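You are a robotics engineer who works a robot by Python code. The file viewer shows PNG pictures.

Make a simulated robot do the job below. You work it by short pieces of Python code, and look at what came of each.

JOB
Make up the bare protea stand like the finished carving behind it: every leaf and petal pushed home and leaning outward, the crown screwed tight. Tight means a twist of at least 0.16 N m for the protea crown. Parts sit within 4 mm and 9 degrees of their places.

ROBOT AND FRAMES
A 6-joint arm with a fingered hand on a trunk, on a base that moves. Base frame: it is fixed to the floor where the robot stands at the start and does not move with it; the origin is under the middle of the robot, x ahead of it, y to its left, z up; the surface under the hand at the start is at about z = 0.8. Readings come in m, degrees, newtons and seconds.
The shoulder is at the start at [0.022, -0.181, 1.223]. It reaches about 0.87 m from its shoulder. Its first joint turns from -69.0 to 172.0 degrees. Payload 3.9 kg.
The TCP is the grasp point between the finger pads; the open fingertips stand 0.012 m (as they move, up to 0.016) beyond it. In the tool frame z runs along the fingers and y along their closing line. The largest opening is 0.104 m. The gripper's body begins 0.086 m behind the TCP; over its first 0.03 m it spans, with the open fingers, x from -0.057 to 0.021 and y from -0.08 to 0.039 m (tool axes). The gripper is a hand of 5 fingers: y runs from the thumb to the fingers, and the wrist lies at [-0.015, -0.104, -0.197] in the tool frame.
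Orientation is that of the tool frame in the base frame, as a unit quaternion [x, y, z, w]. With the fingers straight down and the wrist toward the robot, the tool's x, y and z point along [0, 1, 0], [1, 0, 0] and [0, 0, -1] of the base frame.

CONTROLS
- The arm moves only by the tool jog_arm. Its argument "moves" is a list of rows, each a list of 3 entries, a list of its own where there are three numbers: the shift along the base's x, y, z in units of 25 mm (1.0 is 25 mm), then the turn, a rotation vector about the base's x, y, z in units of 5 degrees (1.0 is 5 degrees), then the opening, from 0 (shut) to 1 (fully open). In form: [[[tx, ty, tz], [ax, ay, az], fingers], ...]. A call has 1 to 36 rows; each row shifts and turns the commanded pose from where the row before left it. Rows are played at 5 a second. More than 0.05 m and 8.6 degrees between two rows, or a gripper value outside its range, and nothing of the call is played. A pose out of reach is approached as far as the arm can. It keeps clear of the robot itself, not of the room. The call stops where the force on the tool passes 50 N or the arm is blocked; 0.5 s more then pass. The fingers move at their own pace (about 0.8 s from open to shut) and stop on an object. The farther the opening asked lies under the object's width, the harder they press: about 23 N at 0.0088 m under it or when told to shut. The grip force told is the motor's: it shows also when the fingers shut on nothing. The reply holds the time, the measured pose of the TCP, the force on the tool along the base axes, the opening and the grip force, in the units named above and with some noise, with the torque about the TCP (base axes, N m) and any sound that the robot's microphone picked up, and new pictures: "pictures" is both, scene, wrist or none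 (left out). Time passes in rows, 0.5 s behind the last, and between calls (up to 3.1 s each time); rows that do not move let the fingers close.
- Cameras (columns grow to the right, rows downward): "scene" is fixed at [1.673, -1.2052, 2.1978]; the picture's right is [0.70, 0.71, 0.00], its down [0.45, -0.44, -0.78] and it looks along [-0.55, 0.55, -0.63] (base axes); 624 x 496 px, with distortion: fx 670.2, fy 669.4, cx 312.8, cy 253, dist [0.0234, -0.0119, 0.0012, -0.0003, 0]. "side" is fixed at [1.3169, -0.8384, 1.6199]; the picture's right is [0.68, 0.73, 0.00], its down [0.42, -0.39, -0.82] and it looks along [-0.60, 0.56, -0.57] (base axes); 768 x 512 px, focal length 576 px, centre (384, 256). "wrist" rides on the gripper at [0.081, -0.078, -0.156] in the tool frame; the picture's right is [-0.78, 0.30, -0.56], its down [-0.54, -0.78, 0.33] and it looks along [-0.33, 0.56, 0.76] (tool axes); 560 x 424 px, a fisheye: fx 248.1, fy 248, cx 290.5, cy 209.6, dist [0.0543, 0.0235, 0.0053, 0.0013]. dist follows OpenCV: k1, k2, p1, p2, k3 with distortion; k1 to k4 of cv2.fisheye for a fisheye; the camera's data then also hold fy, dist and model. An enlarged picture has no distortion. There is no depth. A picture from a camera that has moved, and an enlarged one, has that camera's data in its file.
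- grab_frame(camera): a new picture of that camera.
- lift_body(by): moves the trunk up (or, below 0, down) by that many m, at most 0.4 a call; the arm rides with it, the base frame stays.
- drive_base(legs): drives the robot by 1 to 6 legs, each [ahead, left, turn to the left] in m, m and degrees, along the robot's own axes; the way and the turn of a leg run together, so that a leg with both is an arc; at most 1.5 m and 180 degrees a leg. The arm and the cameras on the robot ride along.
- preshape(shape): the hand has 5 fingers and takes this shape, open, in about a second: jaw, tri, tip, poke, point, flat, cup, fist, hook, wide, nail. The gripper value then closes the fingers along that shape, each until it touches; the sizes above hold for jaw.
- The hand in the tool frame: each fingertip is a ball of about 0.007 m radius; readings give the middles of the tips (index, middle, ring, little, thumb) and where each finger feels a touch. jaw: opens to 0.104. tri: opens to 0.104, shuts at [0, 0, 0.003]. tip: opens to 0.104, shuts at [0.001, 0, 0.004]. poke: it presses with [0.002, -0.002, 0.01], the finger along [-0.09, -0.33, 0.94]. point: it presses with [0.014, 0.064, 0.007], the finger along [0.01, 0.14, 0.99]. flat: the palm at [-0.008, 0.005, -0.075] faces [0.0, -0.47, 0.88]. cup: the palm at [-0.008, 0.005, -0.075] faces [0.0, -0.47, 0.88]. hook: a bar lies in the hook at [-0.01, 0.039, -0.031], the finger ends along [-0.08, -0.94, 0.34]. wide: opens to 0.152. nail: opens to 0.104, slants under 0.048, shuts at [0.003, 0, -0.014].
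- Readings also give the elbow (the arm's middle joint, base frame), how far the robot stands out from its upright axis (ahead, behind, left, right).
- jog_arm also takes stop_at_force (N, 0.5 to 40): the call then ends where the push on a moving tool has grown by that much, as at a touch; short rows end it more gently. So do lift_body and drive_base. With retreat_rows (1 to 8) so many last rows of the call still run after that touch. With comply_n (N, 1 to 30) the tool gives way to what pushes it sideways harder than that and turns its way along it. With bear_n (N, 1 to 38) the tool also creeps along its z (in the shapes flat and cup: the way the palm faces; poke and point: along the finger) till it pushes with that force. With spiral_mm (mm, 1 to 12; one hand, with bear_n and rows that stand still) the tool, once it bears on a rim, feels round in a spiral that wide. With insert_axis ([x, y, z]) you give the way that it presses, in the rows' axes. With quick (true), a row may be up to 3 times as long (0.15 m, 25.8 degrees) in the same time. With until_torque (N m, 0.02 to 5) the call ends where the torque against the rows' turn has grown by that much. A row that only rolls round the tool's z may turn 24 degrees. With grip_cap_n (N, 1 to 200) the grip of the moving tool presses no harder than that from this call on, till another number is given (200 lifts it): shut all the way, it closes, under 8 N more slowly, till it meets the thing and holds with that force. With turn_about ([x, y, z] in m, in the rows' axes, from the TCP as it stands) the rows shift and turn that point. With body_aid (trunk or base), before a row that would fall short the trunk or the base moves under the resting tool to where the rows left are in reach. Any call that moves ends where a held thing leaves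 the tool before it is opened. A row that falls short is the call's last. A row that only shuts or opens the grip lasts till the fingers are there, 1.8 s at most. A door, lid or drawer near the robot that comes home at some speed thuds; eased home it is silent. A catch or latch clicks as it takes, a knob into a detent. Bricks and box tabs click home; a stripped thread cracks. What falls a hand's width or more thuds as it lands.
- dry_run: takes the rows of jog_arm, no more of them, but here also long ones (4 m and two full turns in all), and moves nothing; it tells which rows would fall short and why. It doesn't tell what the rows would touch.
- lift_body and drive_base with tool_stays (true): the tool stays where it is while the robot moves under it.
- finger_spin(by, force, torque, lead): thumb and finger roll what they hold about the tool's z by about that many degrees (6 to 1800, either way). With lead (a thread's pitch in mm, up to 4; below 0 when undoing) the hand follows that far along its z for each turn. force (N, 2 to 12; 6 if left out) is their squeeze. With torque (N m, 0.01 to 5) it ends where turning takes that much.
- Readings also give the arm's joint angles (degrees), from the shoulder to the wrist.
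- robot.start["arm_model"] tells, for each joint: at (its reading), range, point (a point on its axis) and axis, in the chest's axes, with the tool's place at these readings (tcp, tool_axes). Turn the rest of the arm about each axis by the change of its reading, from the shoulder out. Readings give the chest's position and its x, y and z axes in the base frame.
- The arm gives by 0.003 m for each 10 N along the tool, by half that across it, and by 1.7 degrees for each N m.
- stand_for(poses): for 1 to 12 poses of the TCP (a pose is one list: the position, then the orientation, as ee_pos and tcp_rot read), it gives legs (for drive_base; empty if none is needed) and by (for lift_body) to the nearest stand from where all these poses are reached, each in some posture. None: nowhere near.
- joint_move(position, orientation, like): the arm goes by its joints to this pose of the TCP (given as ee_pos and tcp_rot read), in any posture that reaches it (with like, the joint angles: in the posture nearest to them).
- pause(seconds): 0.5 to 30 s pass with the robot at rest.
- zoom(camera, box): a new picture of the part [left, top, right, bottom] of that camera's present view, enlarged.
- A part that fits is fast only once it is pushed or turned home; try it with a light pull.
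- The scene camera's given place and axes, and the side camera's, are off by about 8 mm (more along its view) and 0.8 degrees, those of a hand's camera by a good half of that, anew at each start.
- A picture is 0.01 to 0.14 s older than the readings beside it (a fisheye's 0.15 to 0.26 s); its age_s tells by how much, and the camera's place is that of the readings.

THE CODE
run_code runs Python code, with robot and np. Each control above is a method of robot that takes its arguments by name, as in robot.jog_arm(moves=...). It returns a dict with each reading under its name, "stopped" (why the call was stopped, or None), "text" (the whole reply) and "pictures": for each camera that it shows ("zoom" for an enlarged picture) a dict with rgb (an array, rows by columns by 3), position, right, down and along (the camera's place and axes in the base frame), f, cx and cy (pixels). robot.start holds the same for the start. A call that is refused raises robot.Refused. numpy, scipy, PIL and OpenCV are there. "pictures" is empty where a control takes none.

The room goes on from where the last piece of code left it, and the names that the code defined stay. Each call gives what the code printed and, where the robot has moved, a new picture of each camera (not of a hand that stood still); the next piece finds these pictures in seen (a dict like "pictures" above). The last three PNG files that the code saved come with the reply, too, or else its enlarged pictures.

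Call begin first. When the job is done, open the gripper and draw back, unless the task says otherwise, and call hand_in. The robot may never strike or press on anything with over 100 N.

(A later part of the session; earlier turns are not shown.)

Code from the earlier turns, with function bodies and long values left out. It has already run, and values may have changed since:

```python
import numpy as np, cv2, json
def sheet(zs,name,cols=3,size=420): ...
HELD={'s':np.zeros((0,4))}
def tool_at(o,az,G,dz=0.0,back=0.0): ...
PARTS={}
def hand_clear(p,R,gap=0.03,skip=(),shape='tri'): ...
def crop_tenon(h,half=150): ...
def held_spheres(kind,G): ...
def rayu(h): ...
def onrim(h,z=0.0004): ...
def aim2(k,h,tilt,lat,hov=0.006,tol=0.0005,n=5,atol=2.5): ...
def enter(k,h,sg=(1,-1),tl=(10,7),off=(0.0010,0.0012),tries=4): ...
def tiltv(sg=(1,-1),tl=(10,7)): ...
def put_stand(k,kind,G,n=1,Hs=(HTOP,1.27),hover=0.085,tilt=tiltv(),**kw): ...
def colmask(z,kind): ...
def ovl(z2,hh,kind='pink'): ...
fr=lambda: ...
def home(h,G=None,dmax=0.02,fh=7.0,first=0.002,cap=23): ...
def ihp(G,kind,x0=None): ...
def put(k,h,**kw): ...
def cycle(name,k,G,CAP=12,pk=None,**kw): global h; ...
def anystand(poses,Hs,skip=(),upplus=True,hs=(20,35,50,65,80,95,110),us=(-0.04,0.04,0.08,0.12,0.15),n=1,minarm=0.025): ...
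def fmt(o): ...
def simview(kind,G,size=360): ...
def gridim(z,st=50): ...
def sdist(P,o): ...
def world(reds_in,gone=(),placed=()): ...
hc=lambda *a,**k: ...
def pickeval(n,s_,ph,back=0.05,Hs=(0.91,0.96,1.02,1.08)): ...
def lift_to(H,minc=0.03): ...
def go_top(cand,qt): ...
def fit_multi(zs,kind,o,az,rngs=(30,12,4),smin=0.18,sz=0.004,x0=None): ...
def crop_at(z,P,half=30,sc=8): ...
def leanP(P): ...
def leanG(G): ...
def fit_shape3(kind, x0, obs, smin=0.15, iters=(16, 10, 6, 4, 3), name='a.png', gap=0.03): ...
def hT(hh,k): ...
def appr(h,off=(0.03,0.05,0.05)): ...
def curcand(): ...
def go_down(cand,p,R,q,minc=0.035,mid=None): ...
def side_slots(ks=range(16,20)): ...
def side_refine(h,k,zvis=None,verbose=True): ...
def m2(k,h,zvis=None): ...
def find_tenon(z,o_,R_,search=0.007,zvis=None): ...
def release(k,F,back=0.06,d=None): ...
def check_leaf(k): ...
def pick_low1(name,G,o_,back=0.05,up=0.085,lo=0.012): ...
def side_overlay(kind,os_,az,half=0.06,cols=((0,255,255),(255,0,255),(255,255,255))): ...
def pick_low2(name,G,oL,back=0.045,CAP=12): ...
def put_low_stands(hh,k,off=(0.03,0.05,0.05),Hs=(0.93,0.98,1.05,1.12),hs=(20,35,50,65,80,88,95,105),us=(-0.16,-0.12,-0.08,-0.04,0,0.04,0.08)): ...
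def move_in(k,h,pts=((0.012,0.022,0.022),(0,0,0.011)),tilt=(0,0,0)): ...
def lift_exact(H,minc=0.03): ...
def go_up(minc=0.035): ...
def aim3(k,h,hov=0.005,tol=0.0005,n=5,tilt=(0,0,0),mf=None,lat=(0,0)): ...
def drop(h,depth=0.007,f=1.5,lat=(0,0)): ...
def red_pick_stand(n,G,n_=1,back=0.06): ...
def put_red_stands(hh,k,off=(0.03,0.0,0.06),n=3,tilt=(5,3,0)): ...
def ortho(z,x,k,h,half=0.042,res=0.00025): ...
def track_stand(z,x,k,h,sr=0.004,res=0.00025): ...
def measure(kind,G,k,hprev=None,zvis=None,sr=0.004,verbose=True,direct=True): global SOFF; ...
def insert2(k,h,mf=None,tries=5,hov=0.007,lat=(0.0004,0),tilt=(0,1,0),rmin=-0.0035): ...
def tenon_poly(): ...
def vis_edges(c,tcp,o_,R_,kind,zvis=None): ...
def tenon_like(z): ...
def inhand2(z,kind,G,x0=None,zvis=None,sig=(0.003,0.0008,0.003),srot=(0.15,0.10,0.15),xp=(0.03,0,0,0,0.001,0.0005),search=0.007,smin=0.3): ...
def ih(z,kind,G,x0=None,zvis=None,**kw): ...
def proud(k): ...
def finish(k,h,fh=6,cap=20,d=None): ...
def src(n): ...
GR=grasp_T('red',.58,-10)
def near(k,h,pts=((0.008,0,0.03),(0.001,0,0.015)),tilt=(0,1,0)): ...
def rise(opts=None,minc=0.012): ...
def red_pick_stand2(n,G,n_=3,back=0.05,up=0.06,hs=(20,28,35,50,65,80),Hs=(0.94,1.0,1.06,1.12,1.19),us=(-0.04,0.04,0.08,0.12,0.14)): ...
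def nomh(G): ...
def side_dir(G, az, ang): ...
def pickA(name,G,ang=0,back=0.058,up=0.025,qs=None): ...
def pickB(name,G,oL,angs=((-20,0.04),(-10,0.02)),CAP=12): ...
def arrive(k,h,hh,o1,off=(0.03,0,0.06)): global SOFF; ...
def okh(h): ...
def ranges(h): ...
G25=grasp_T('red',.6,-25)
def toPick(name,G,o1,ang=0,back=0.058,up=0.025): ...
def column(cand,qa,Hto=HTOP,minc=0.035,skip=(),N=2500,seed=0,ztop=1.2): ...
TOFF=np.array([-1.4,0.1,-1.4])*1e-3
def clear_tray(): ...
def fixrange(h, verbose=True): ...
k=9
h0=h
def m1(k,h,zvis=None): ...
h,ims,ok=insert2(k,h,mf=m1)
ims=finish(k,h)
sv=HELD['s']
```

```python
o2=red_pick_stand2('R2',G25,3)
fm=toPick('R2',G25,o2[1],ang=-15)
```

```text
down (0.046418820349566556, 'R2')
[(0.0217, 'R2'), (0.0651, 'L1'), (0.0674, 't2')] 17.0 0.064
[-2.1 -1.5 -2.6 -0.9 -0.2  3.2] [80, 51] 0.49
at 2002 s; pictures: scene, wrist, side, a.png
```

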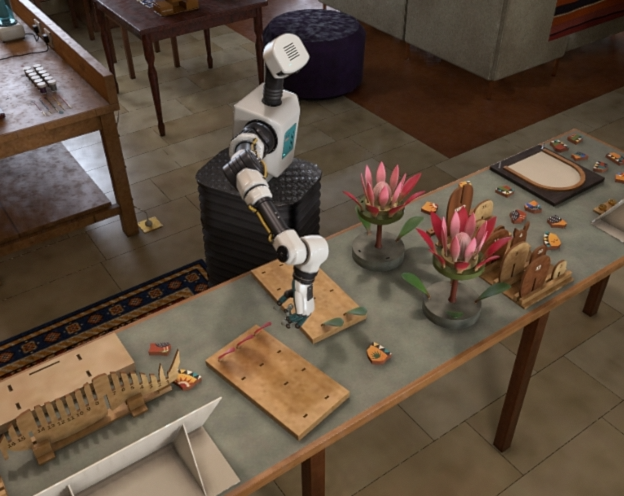

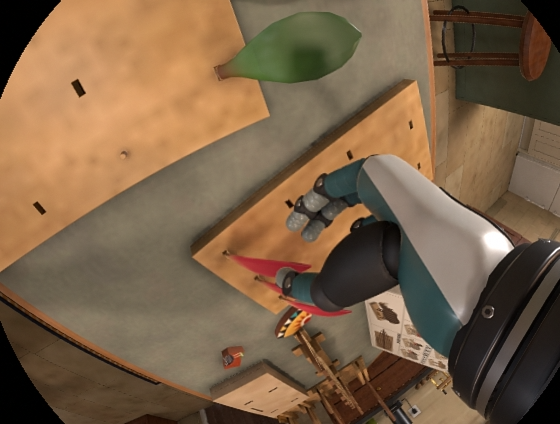

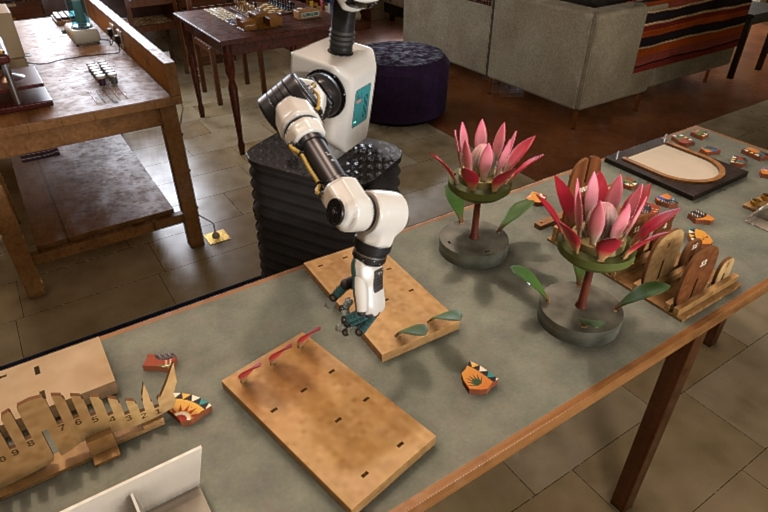

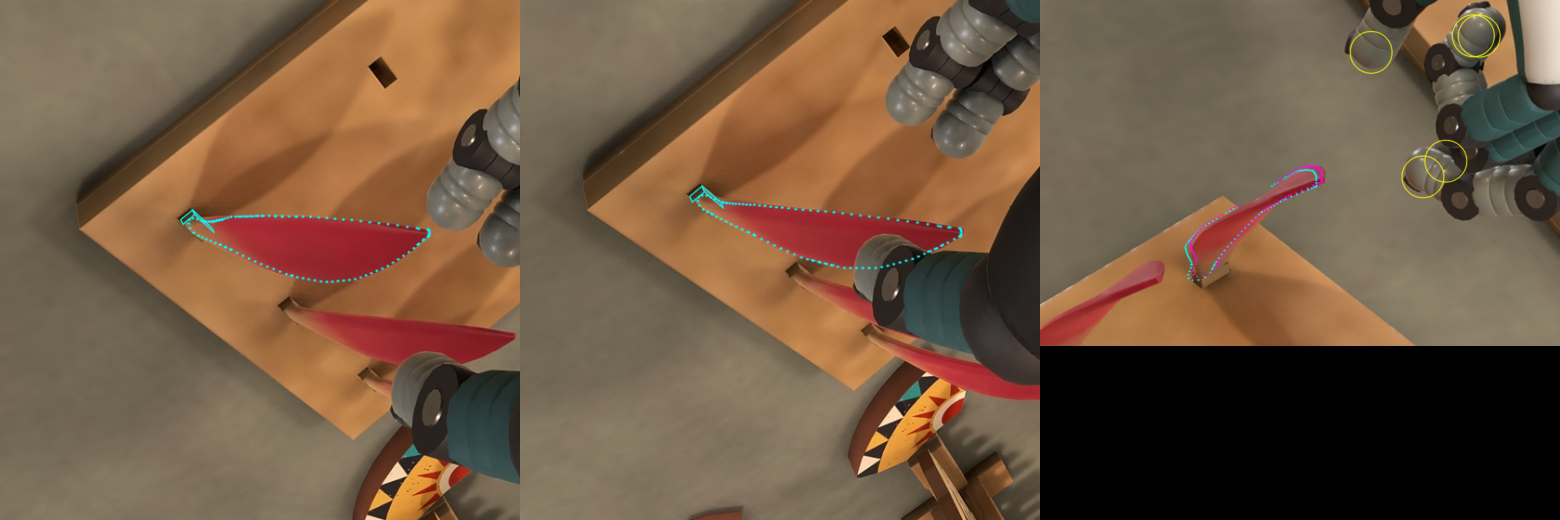

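```python
hh=pickB('R2',G25,PARTS['R2'][1]+TOFF,angs=((-12,0.04),(-6,0.02)))
o_,h=put_red_stands(hh,10,n=5)
```

```text
in (0.052, 't2') 0.0141 17.0 0.062
  in (0.0408, 't2') 0.0114 17.2 0.059
  in (0.028, 't2') -0.0037 17.3 0.057
  closed 0.0081 11.8 [-0.11, 0.01, 0.18] ['touch: [[0.0087, 0.0041, 0.0032], [-0.0077, 0.0031, 0.003], -, -, [0.0009, -0.0015, 0.0016]]']
  lift [(0.0313, 'R1'), (0.0368, 'table'), (0.0945, 'R0')]
  in hand [ 1.9 -1.3  1.5] [1.1 1.1 1.5] 39 1.1 14 0.39
1.00 [-0.16, 0.55, 20.0, 1.19] [-10, 115, 81, -58, 63, 60] 0.103 P3
0.95 [0.0, -0.2, 95.0, 1.27] [-29, 117, 69, -70, 59, 132] 0.120 P4
0.93 [0.0, -0.2, 95.0, 1.34] [-43, 119, 68, -64, 49, 132] 0.120 P4
0.92 [-0.08, 0.48, 20.0, 1.27] [-19, 118, 101, -68, 47, 82] 0.105 P4
0.89 [-0.08, -0.05, 80.0, 1.34] [-33, 114, 80, -76, 49, 129] 0.119 P4
[(0.01298008730265382, 'P5'), (0.01120235287318615, 'P4'), (0.026334826791033338, 'P4')] (0.0158, 'P5') (0.043, 'P4')
at 2018 s; pictures: scene, wrist, side, a.png
```

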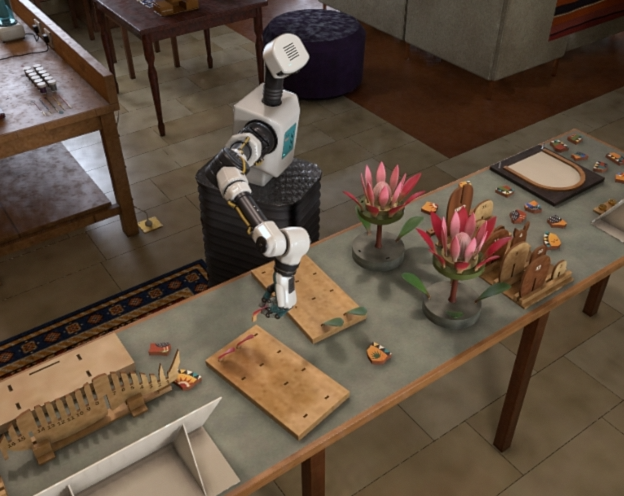

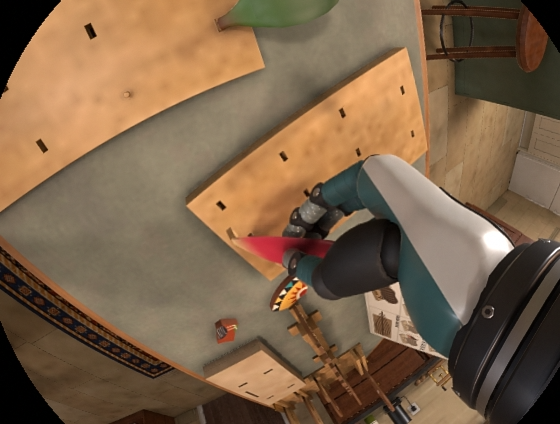

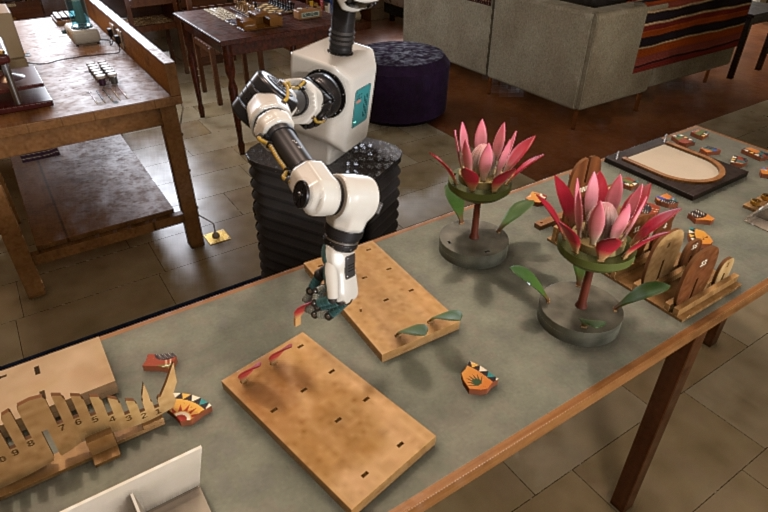

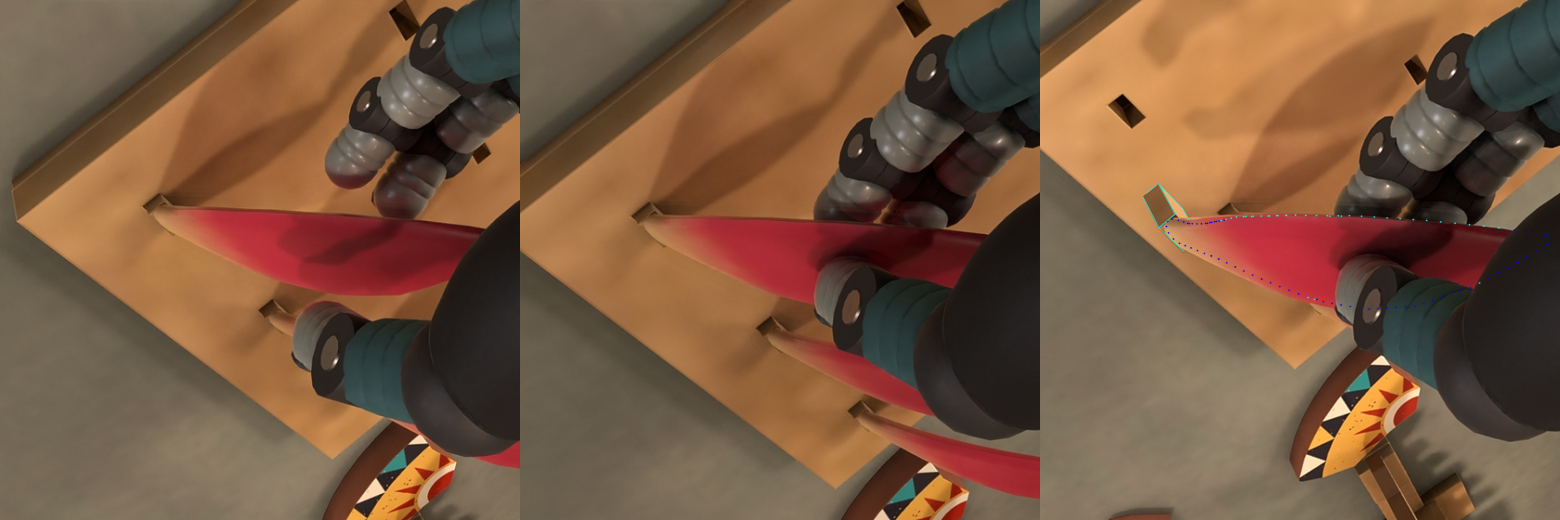

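```python
clear_tray()
k=10; h=arrive(k,h,hh,o_[4]); h0=h
h=near(k,h); h=fixrange(h); print(ranges(h))
sheet([h0['im'],h['im'],crop_tenon(h,170)],'a.png',3,520)
```

```text
clear [0.    0.02  0.045] (0.05225609139105305, 'R1')
Traceback (most recent call last):
  File "code243", line 2, in <module>
    k=10; h=arrive(k,h,hh,o_[4]); h0=h
            ~~~~~~^^^^^^^^^^^^^^
  File "code224", line 4, in arrive
    s,c,q,a=o1; go_up(); print(go_down(c,*appr(h,off),q)); SOFF=np.zeros(4); TRK.clear()
                               ~~~~~~~^^^^^^^^^^^^^^^^^^
  File "code162", line 22, in go_down
    assert col is not None,'no way down'; go_top(cand,col[1])
                                          ~~~~~~^^^^^^^^^^^^^
  File "code149", line 38, in go_top
    w=best_drive(cand,q6()); assert w is not None,'no drive'; run_drive(w); assert swing(),'swing not clear'
                                    ^^^^^^^^^^^^^
AssertionError: no drive
at 2025 s; pictures: scene, wrist, side
```

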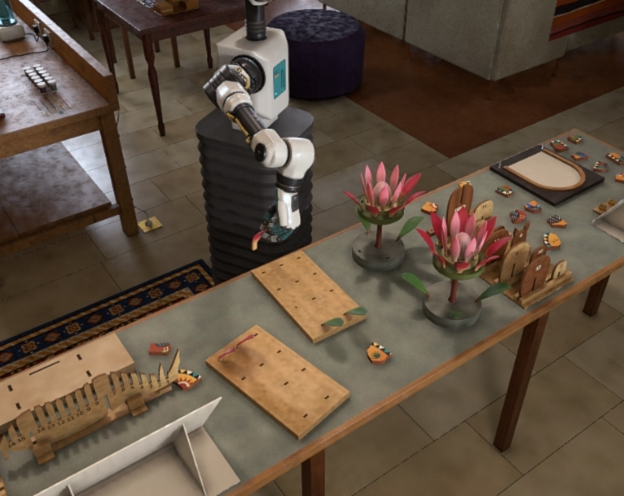

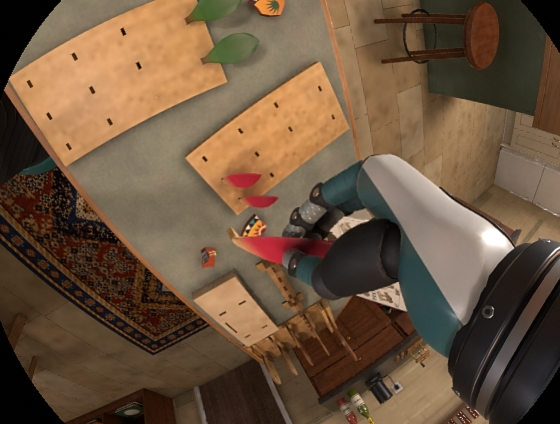

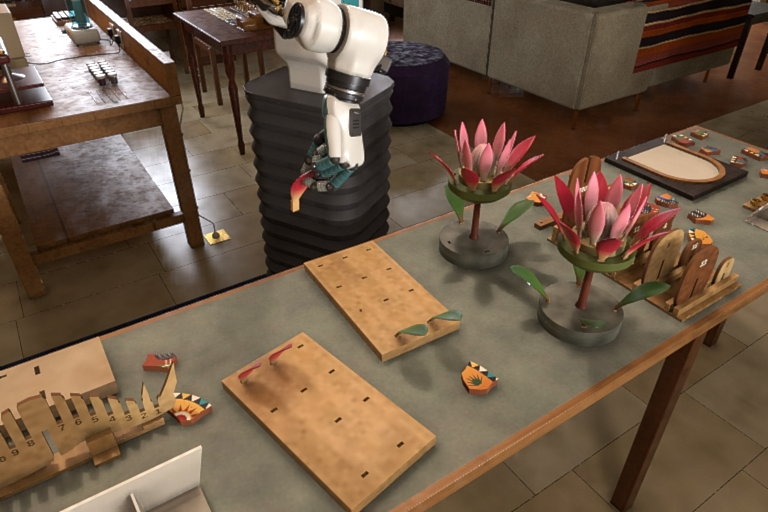

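```python
k=10; h=hT(hh,k)
for i in (0,3,2):
    try:
        h=arrive(k,hT(hh,k),hh,o_[i]); break
    except AssertionError as e: print(i,e)
h0=h
h=near(k,h); h=fixrange(h); print(ranges(h))
sheet([h0['im'],h['im'],crop_tenon(h,170)],'a.png',3,520)
```

```text
(0.0263352154753393, 'P4')
err [31.3 -5.3 60.1] rot [ 0.2 -0.5  0.6] | hand [ 0.9 -1.7  1.3] [0.9 0.6 2.3] 33 1.4 14 0.38 | stand [-0.   1.1  0.1  0.1] [10, 11] 
  move [(0.013, 'P4'), (0.0145, 'P5'), (0.0351, 'crown')]
err [ 8.7  0.9 29.7] rot [-1.2  0.3 -1.6] | hand [ 1.5 -1.5  3.5] [0.9 0.3 2.2] 40 0.9 12 0.46 | stand [-1.5  1.2 -0.   0. ] [10] trk [-0.01 -0.07] 0.63
  move [(0.011, 'P4'), (0.012, 'P5'), (0.0284, 'crown')]
err [ 0.5 -0.3 17.5] rot [0.1 1.5 0.2] | hand [ 1.7 -1.3  3.1] [0.8 0.1 1.8] 37 1.2 14 0.4 | stand [-1.2  0.8 -0.   0. ] ['t'] TRACKED 0.73
   known range [ 1.15  1.61 20.46] depth -3.6 ray [-0.18 -0.52 -0.83]
[254.3 250.7 251.4]
at 2043 s; pictures: scene, wrist, side, a.png
```

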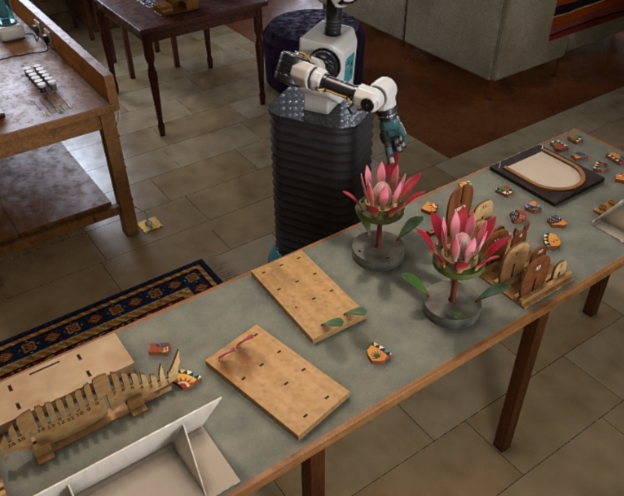

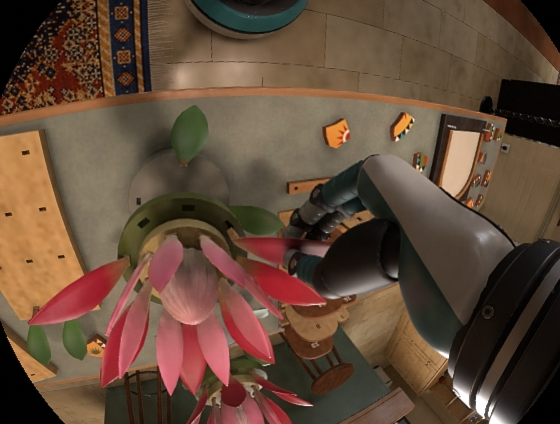

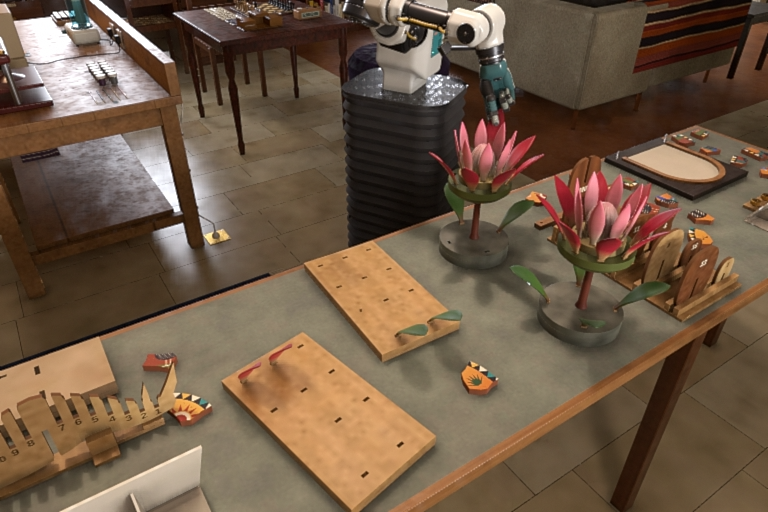

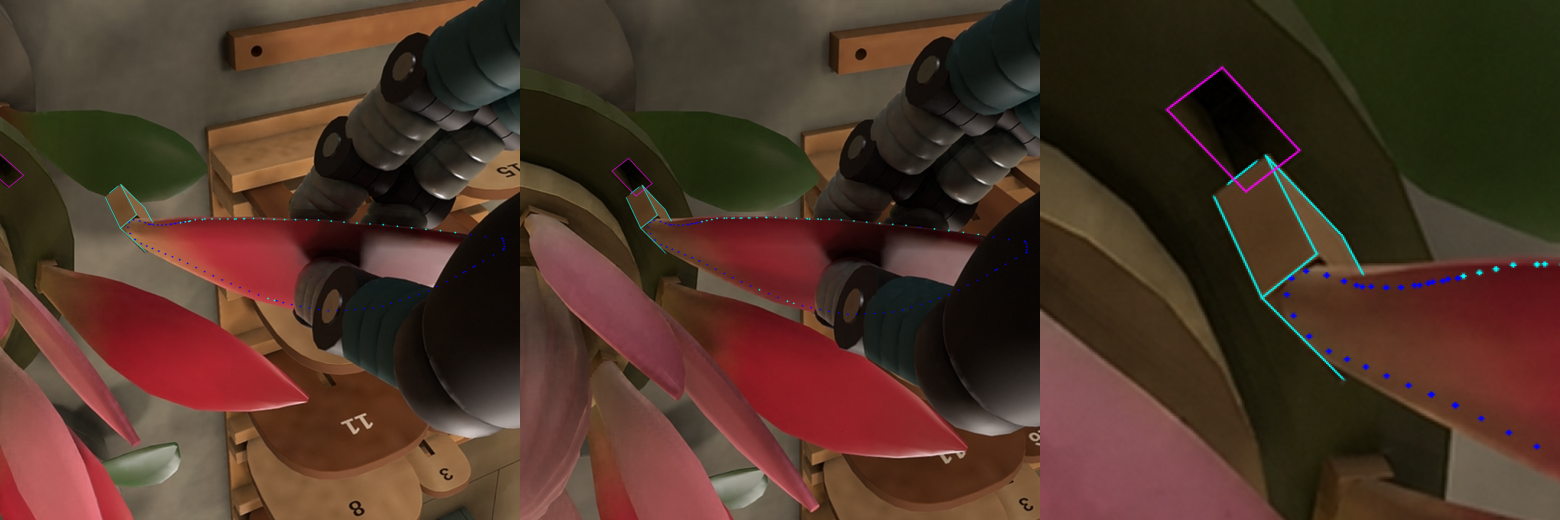

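```python
h,ims,ok=insert2(k,h,mf=m1); print(ok,ranges(h)); sheet(ims[-6:]+[h['im']],'a.png',3,480)
```

```text
err [-0.1 -2.4  4.3] rot [0.7 1.7 2. ] | hand [ 1.3 -2.   1.4] [ 0.4 -0.1  3. ] 35 1.3 14 0.34 | stand [-0.5  1.4 -0.   0. ] ['t'] TRACKED 0.77
   known range [0.82 0.17 8.36] depth -4.9 ray [-0.18 -0.53 -0.83]
STOPPED stopped in row 16: the force on the tool changed by as much as was asked; the commanded pose now lies on the row's line, as far along as the tool got
  drop True 8.6 [0.2 0.5 0.4]
err [-1.8 -3.5 -3.9] rot [0.4 2.3 1.7] | hand [ 1.9 -2.   1.6] [ 0.8 -0.1  2.8] 39 1.6 14 0.52 | stand [-1.8  1.3 -0.   0. ] ['t'] TRACKED 0.77
   known range [-0.94 -1.04 -0.11] depth -4.6 ray [-0.19 -0.52 -0.83]
err [-1.  -3.9 -4.6] rot [-0.2  1.8  2.5] | hand [ 1.4 -3.   1.5] [ 1.2 -0.1  3.1] 36 1.4 14 0.52 | stand [-0.9  1.1 -0.   0. ] ['t'] TRACKED 0.79
   known range [ 0.08 -1.01 -0.01] depth -5.5 ray [-0.19 -0.53 -0.83]
  down False 7.6 [-0.2 -0.4 -0. ]
err [ -1.6  -2.5 -10.4] rot [-0.6  3.7 -0.4] | hand [ 4.1 -1.5  3. ] [-0.3  0.2  2.7] 40 1.1 8 0.33 | stand [-2.4  1.4 -0.   0. ] ['t'] TRACKED 0.79
   known range [-0.76 -0.27 -6.84] depth -4.3 ray [-0.19 -0.53 -0.83]
True [254.  249.7 250.4]
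at 2054 s; pictures: scene, wrist, side, a.png
```

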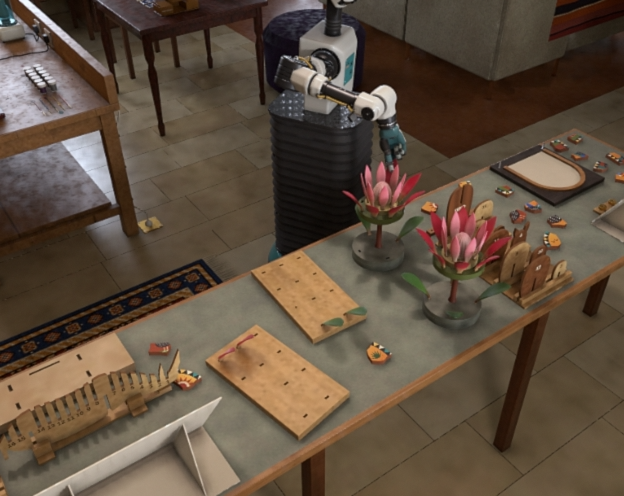

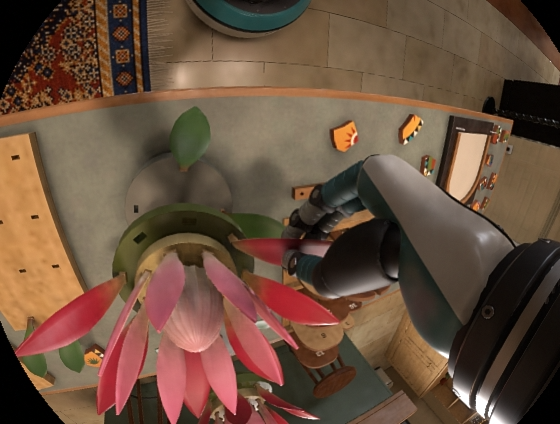

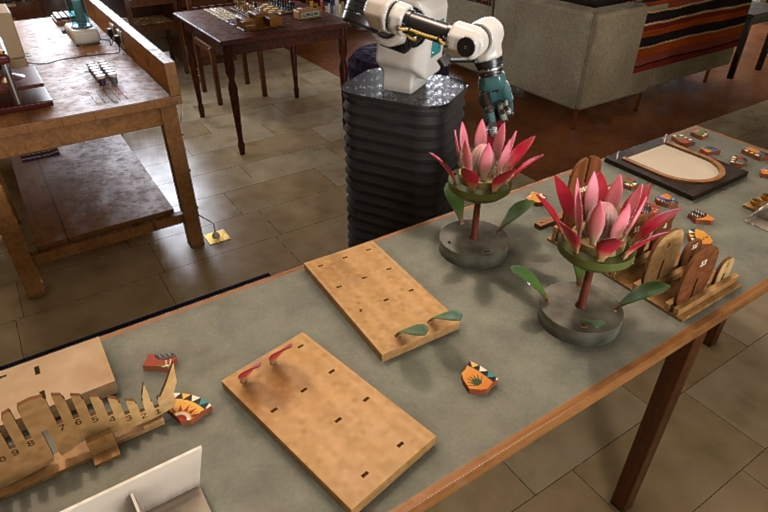

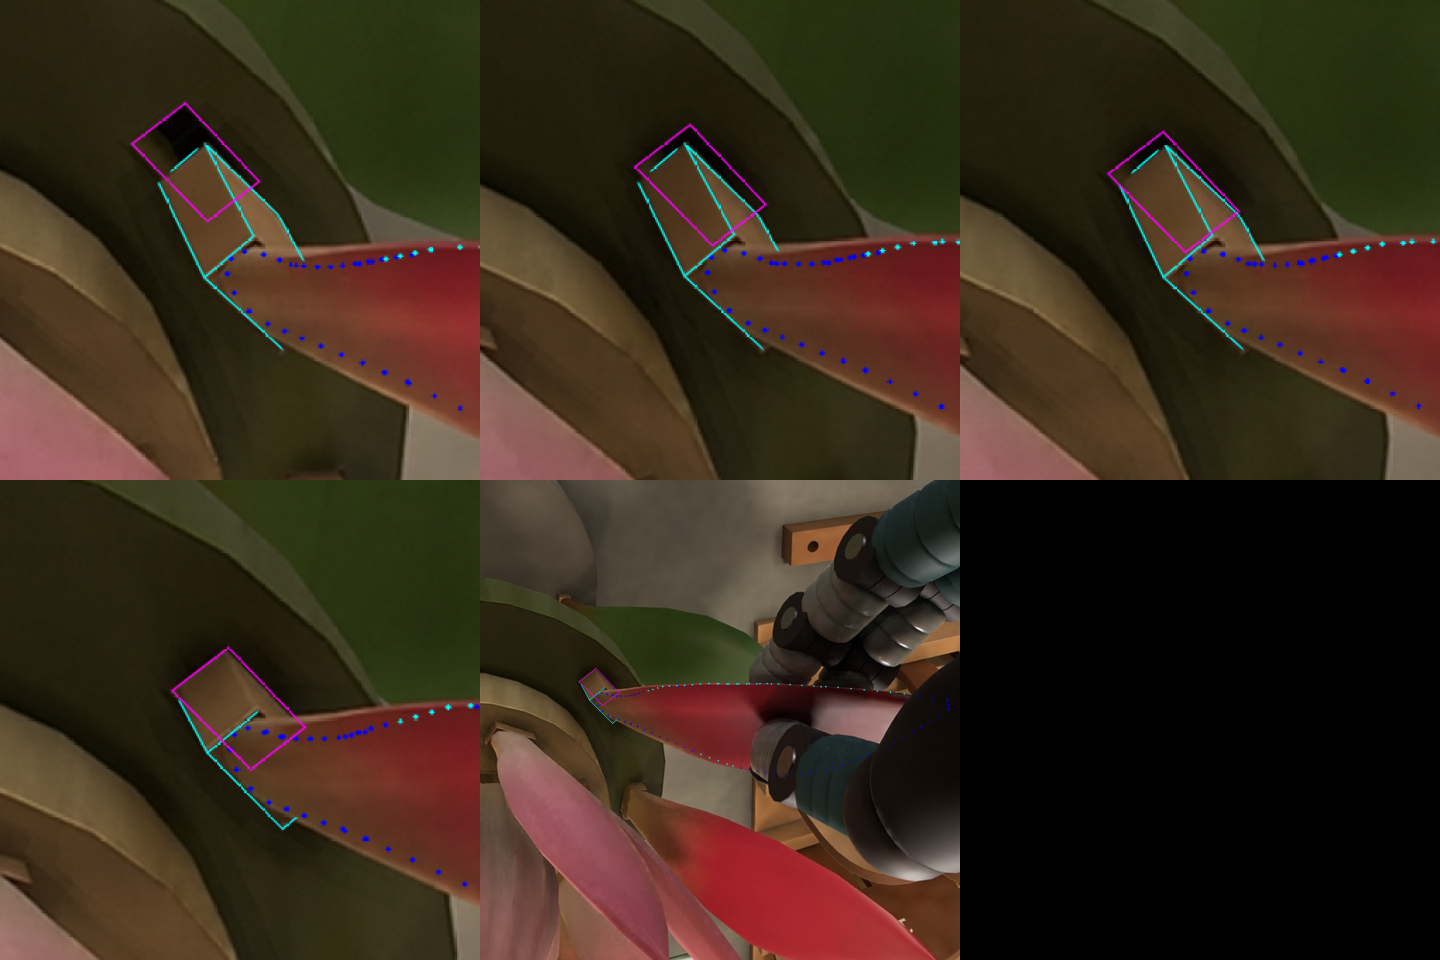

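```python
ims=finish(k,h); sheet(ims,'a.png',3,480)
```

```text
home 2.8:[-0.3, -0.0, -0.0] 3.8:[-0.1, 0.1, 0.6] 5.6:[-0.7, 0.5, -0.5] 6.4:[-0.5, -0.1, 1.0] 6.8:[-0.1, 0.1, 3.8] 7.3:[1.1, -0.1, 6.2]
  retreat [ 0.2  0.1 -0.3] [(0.025, 'P4'), (0.0288, 'P5'), (0.057, 'R3')]
  seat [-0.8 -2.   0.6 -0.3  0.1  2.9] [54] 0.51
at 2069 s; pictures: scene, wrist, side, a.png
```

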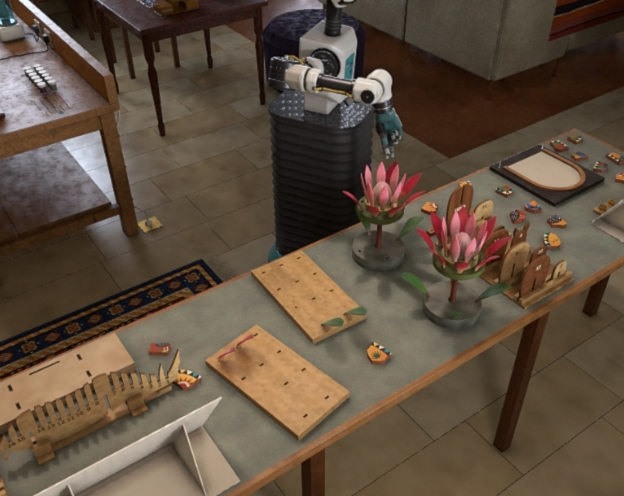

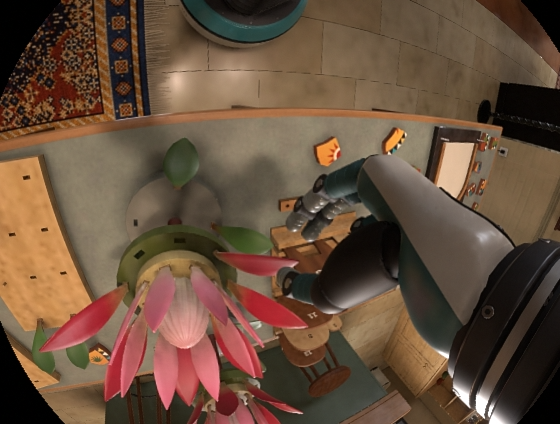

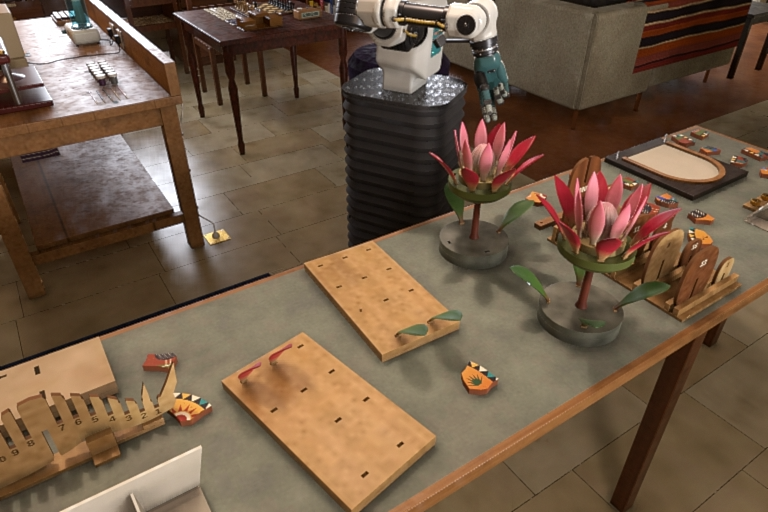

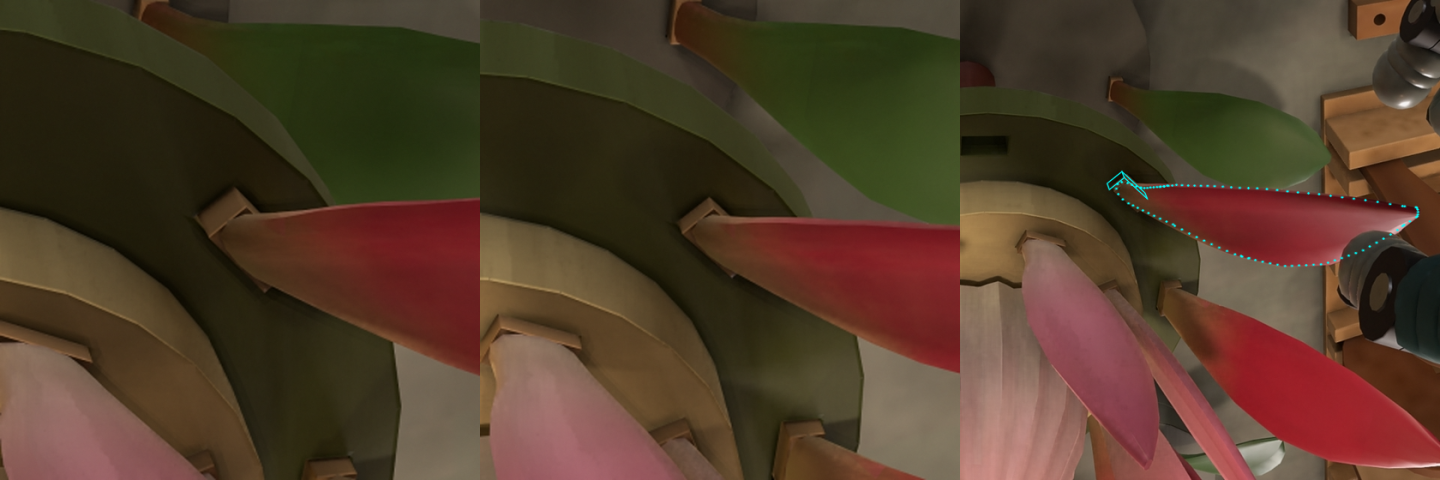

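```python
rise()
o1=red_pick_stand2('R1',G25,4)
for x in o1: print(fmt([x]))
def tryPick(name,G,os_,ang):
    for x in os_:
        try: return toPick(name,G,x,ang=ang)
        except AssertionError as e:
            print('skip',fmt([x]),e)
            if str(e) not in ('no drive','no way down'): raise
fm=tryPick('R1',G25,o1,-15)
```

```text
rise [-0.029  0.028  0.071] 0.027 0.086
0.72 [0.12, -0.55, 65.0, 1.12] [-28, 119, 72, -64, 80, -146] 0.128 dino
0.72 [0.04, 0.05, 20.0, 1.06] [-25, 119, 49, -66, 75, 150] 0.180 dino
0.71 [0.04, 0.05, 20.0, 1.0] [-6, 118, 51, -74, 84, 149] 0.180 dino
0.67 [0.04, 0.05, 20.0, 1.12] [-44, 122, 44, -54, 66, 149] 0.180 dino
down (0.04641967361960487, 'R1')
[(0.0223, 'R1'), (0.0651, 't2'), (0.0789, 'R0')] 17.9 0.081
[-1.   6.3  5.1  0.3  0.2  2.4] [77, 53] 0.57
at 2104 s; pictures: scene, wrist, side, a.png
```

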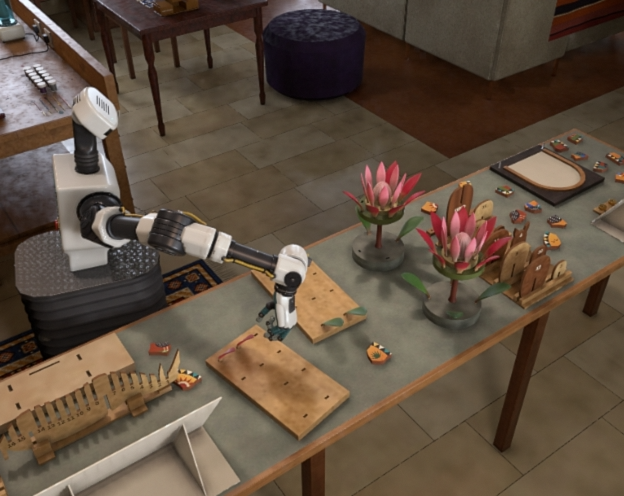

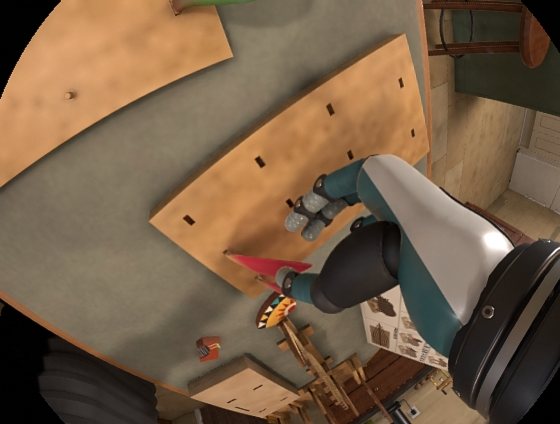

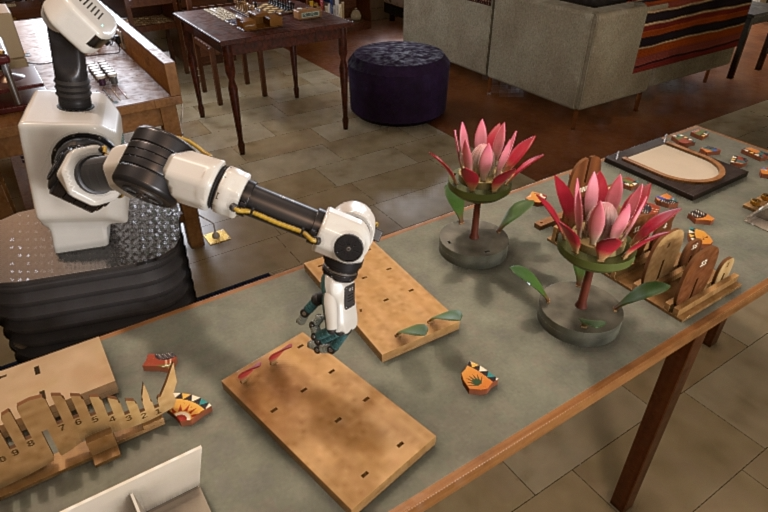

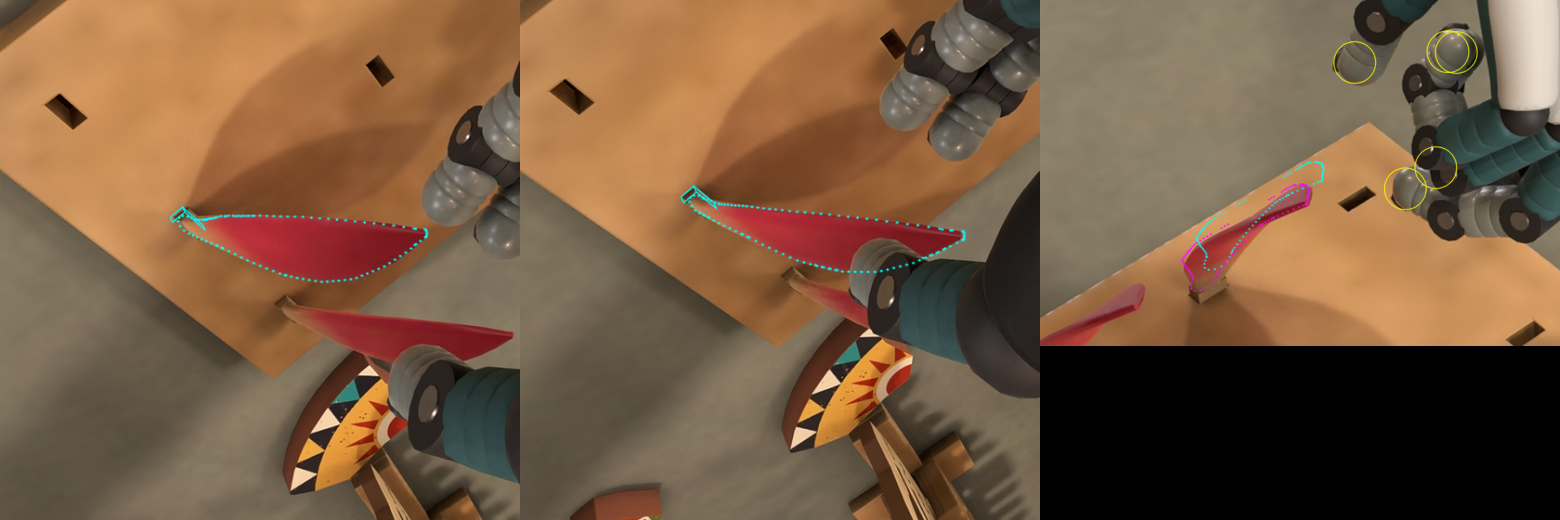

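```python
hh=pickB('R1',G25,PARTS['R1'][1]+TOFF+[0.0003,0,-0.0003],angs=((-12,0.04),(-6,0.02)))
o_,h=put_red_stands(hh,11,n=6)
```

```text
in (0.0515, 't2') 0.0141 20.2 0.081
  in (0.0405, 't2') 0.0114 22.5 0.078
  in (0.0277, 't2') -0.0037 25.8 0.074
  closed 0.0077 12.1 [-1.06, -0.17, 0.54] ['touch: [[0.0068, 0.0027, 0.0029], [-0.0096, 0.0023, 0.0015], -, -, [0.0005, -0.0033, 0.0022]]']
  lift [(0.0292, 'R0'), (0.0346, 'table'), (0.1013, 'toy2')]
  in hand [6.3 0.2 4.7] [1.5 0.3 4.9] 34 0.8 8 0.47
0.98 [-0.16, -0.02, 65.0, 1.12] [8, 114, 81, -58, 80, 57] 0.102 P2
0.98 [-0.16, 0.42, 20.0, 1.12] [3, 119, 82, -45, 84, 14] 0.109 P2
0.98 [0.0, -0.32, 95.0, 1.27] [-33, 119, 68, -47, 52, 73] 0.104 P3
0.98 [-0.08, -0.18, 80.0, 1.19] [-7, 114, 81, -60, 67, 71] 0.104 P3
0.96 [-0.16, 0.12, 50.0, 1.12] [13, 112, 90, -58, 82, 51] 0.101 P2
0.96 [-0.16, -0.18, 80.0, 1.12] [-1, 116, 62, -54, 79, 56] 0.102 P2
[(0.014264309580560668, 'P4'), (0.014086243457340868, 'P3'), (0.030890650176596864, 'P3')] (0.0171, 'P3') (0.0406, 'P3')
at 2120 s; pictures: scene, wrist, side, a.png
```

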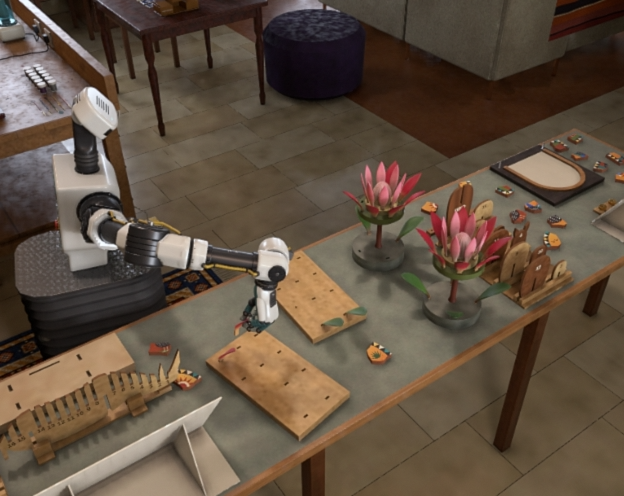

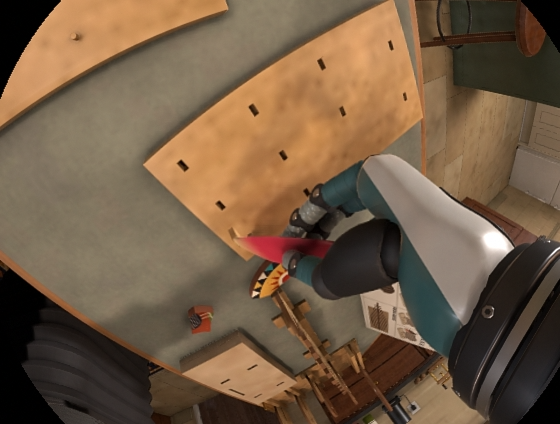

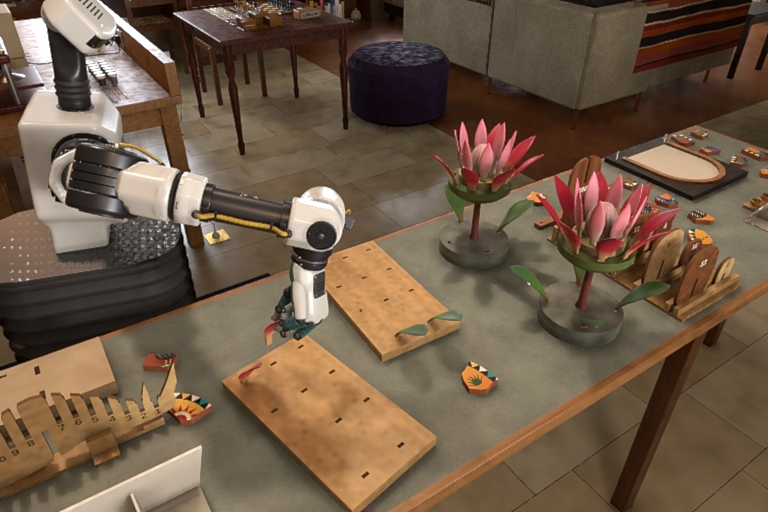

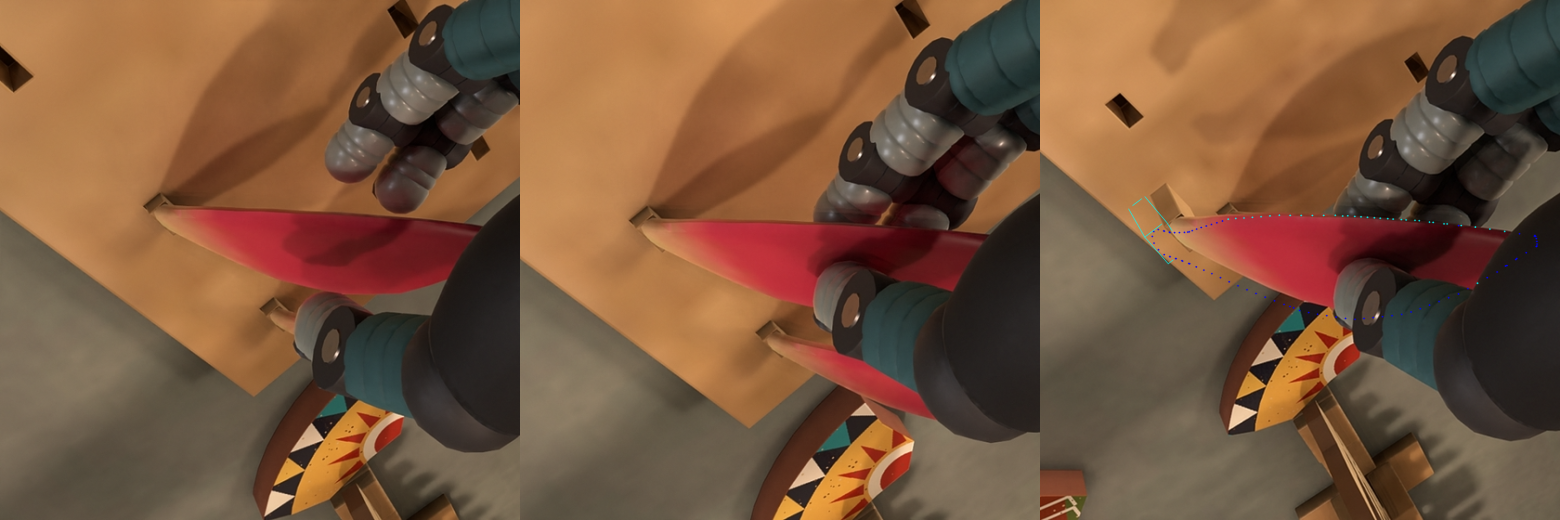

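```python
clear_tray()
hh=ihp(G25,'red',x0=np.r_[np.radians([1.5,-1.3,1.5]),0.001,0.0005,0.0015]); sheet([hh['im']],'a.png',1,600)
o_,h=put_red_stands(hh,11,n=5)
```

```text
clear [0.    0.02  0.045] (0.048927720548077674, 'R0')
  in hand [ 0.5 -2.5  1.8] [2.3 0.1 1.3] 35 0.8 14 0.46
1.00 [-0.08, -0.18, 80.0, 1.27] [-25, 117, 83, -62, 50, 80] 0.105 P3
0.98 [-0.16, 0.42, 20.0, 1.12] [7, 115, 87, -52, 80, 23] 0.112 P2
0.97 [-0.08, -0.18, 80.0, 1.34] [-39, 119, 81, -57, 39, 78] 0.105 P3
0.94 [-0.16, -0.18, 80.0, 1.12] [-1, 117, 66, -60, 76, 65] 0.104 P3
0.94 [-0.08, -0.18, 80.0, 1.19] [-9, 117, 83, -64, 63, 80] 0.106 P3
[(0.013881163922247319, 'P4'), (0.01079808355175879, 'P3'), (0.025542725951640703, 'P3')] (0.0167, 'P4') (0.0459, 'P3')
at 2123 s; pictures: scene, wrist, side, a.png
```

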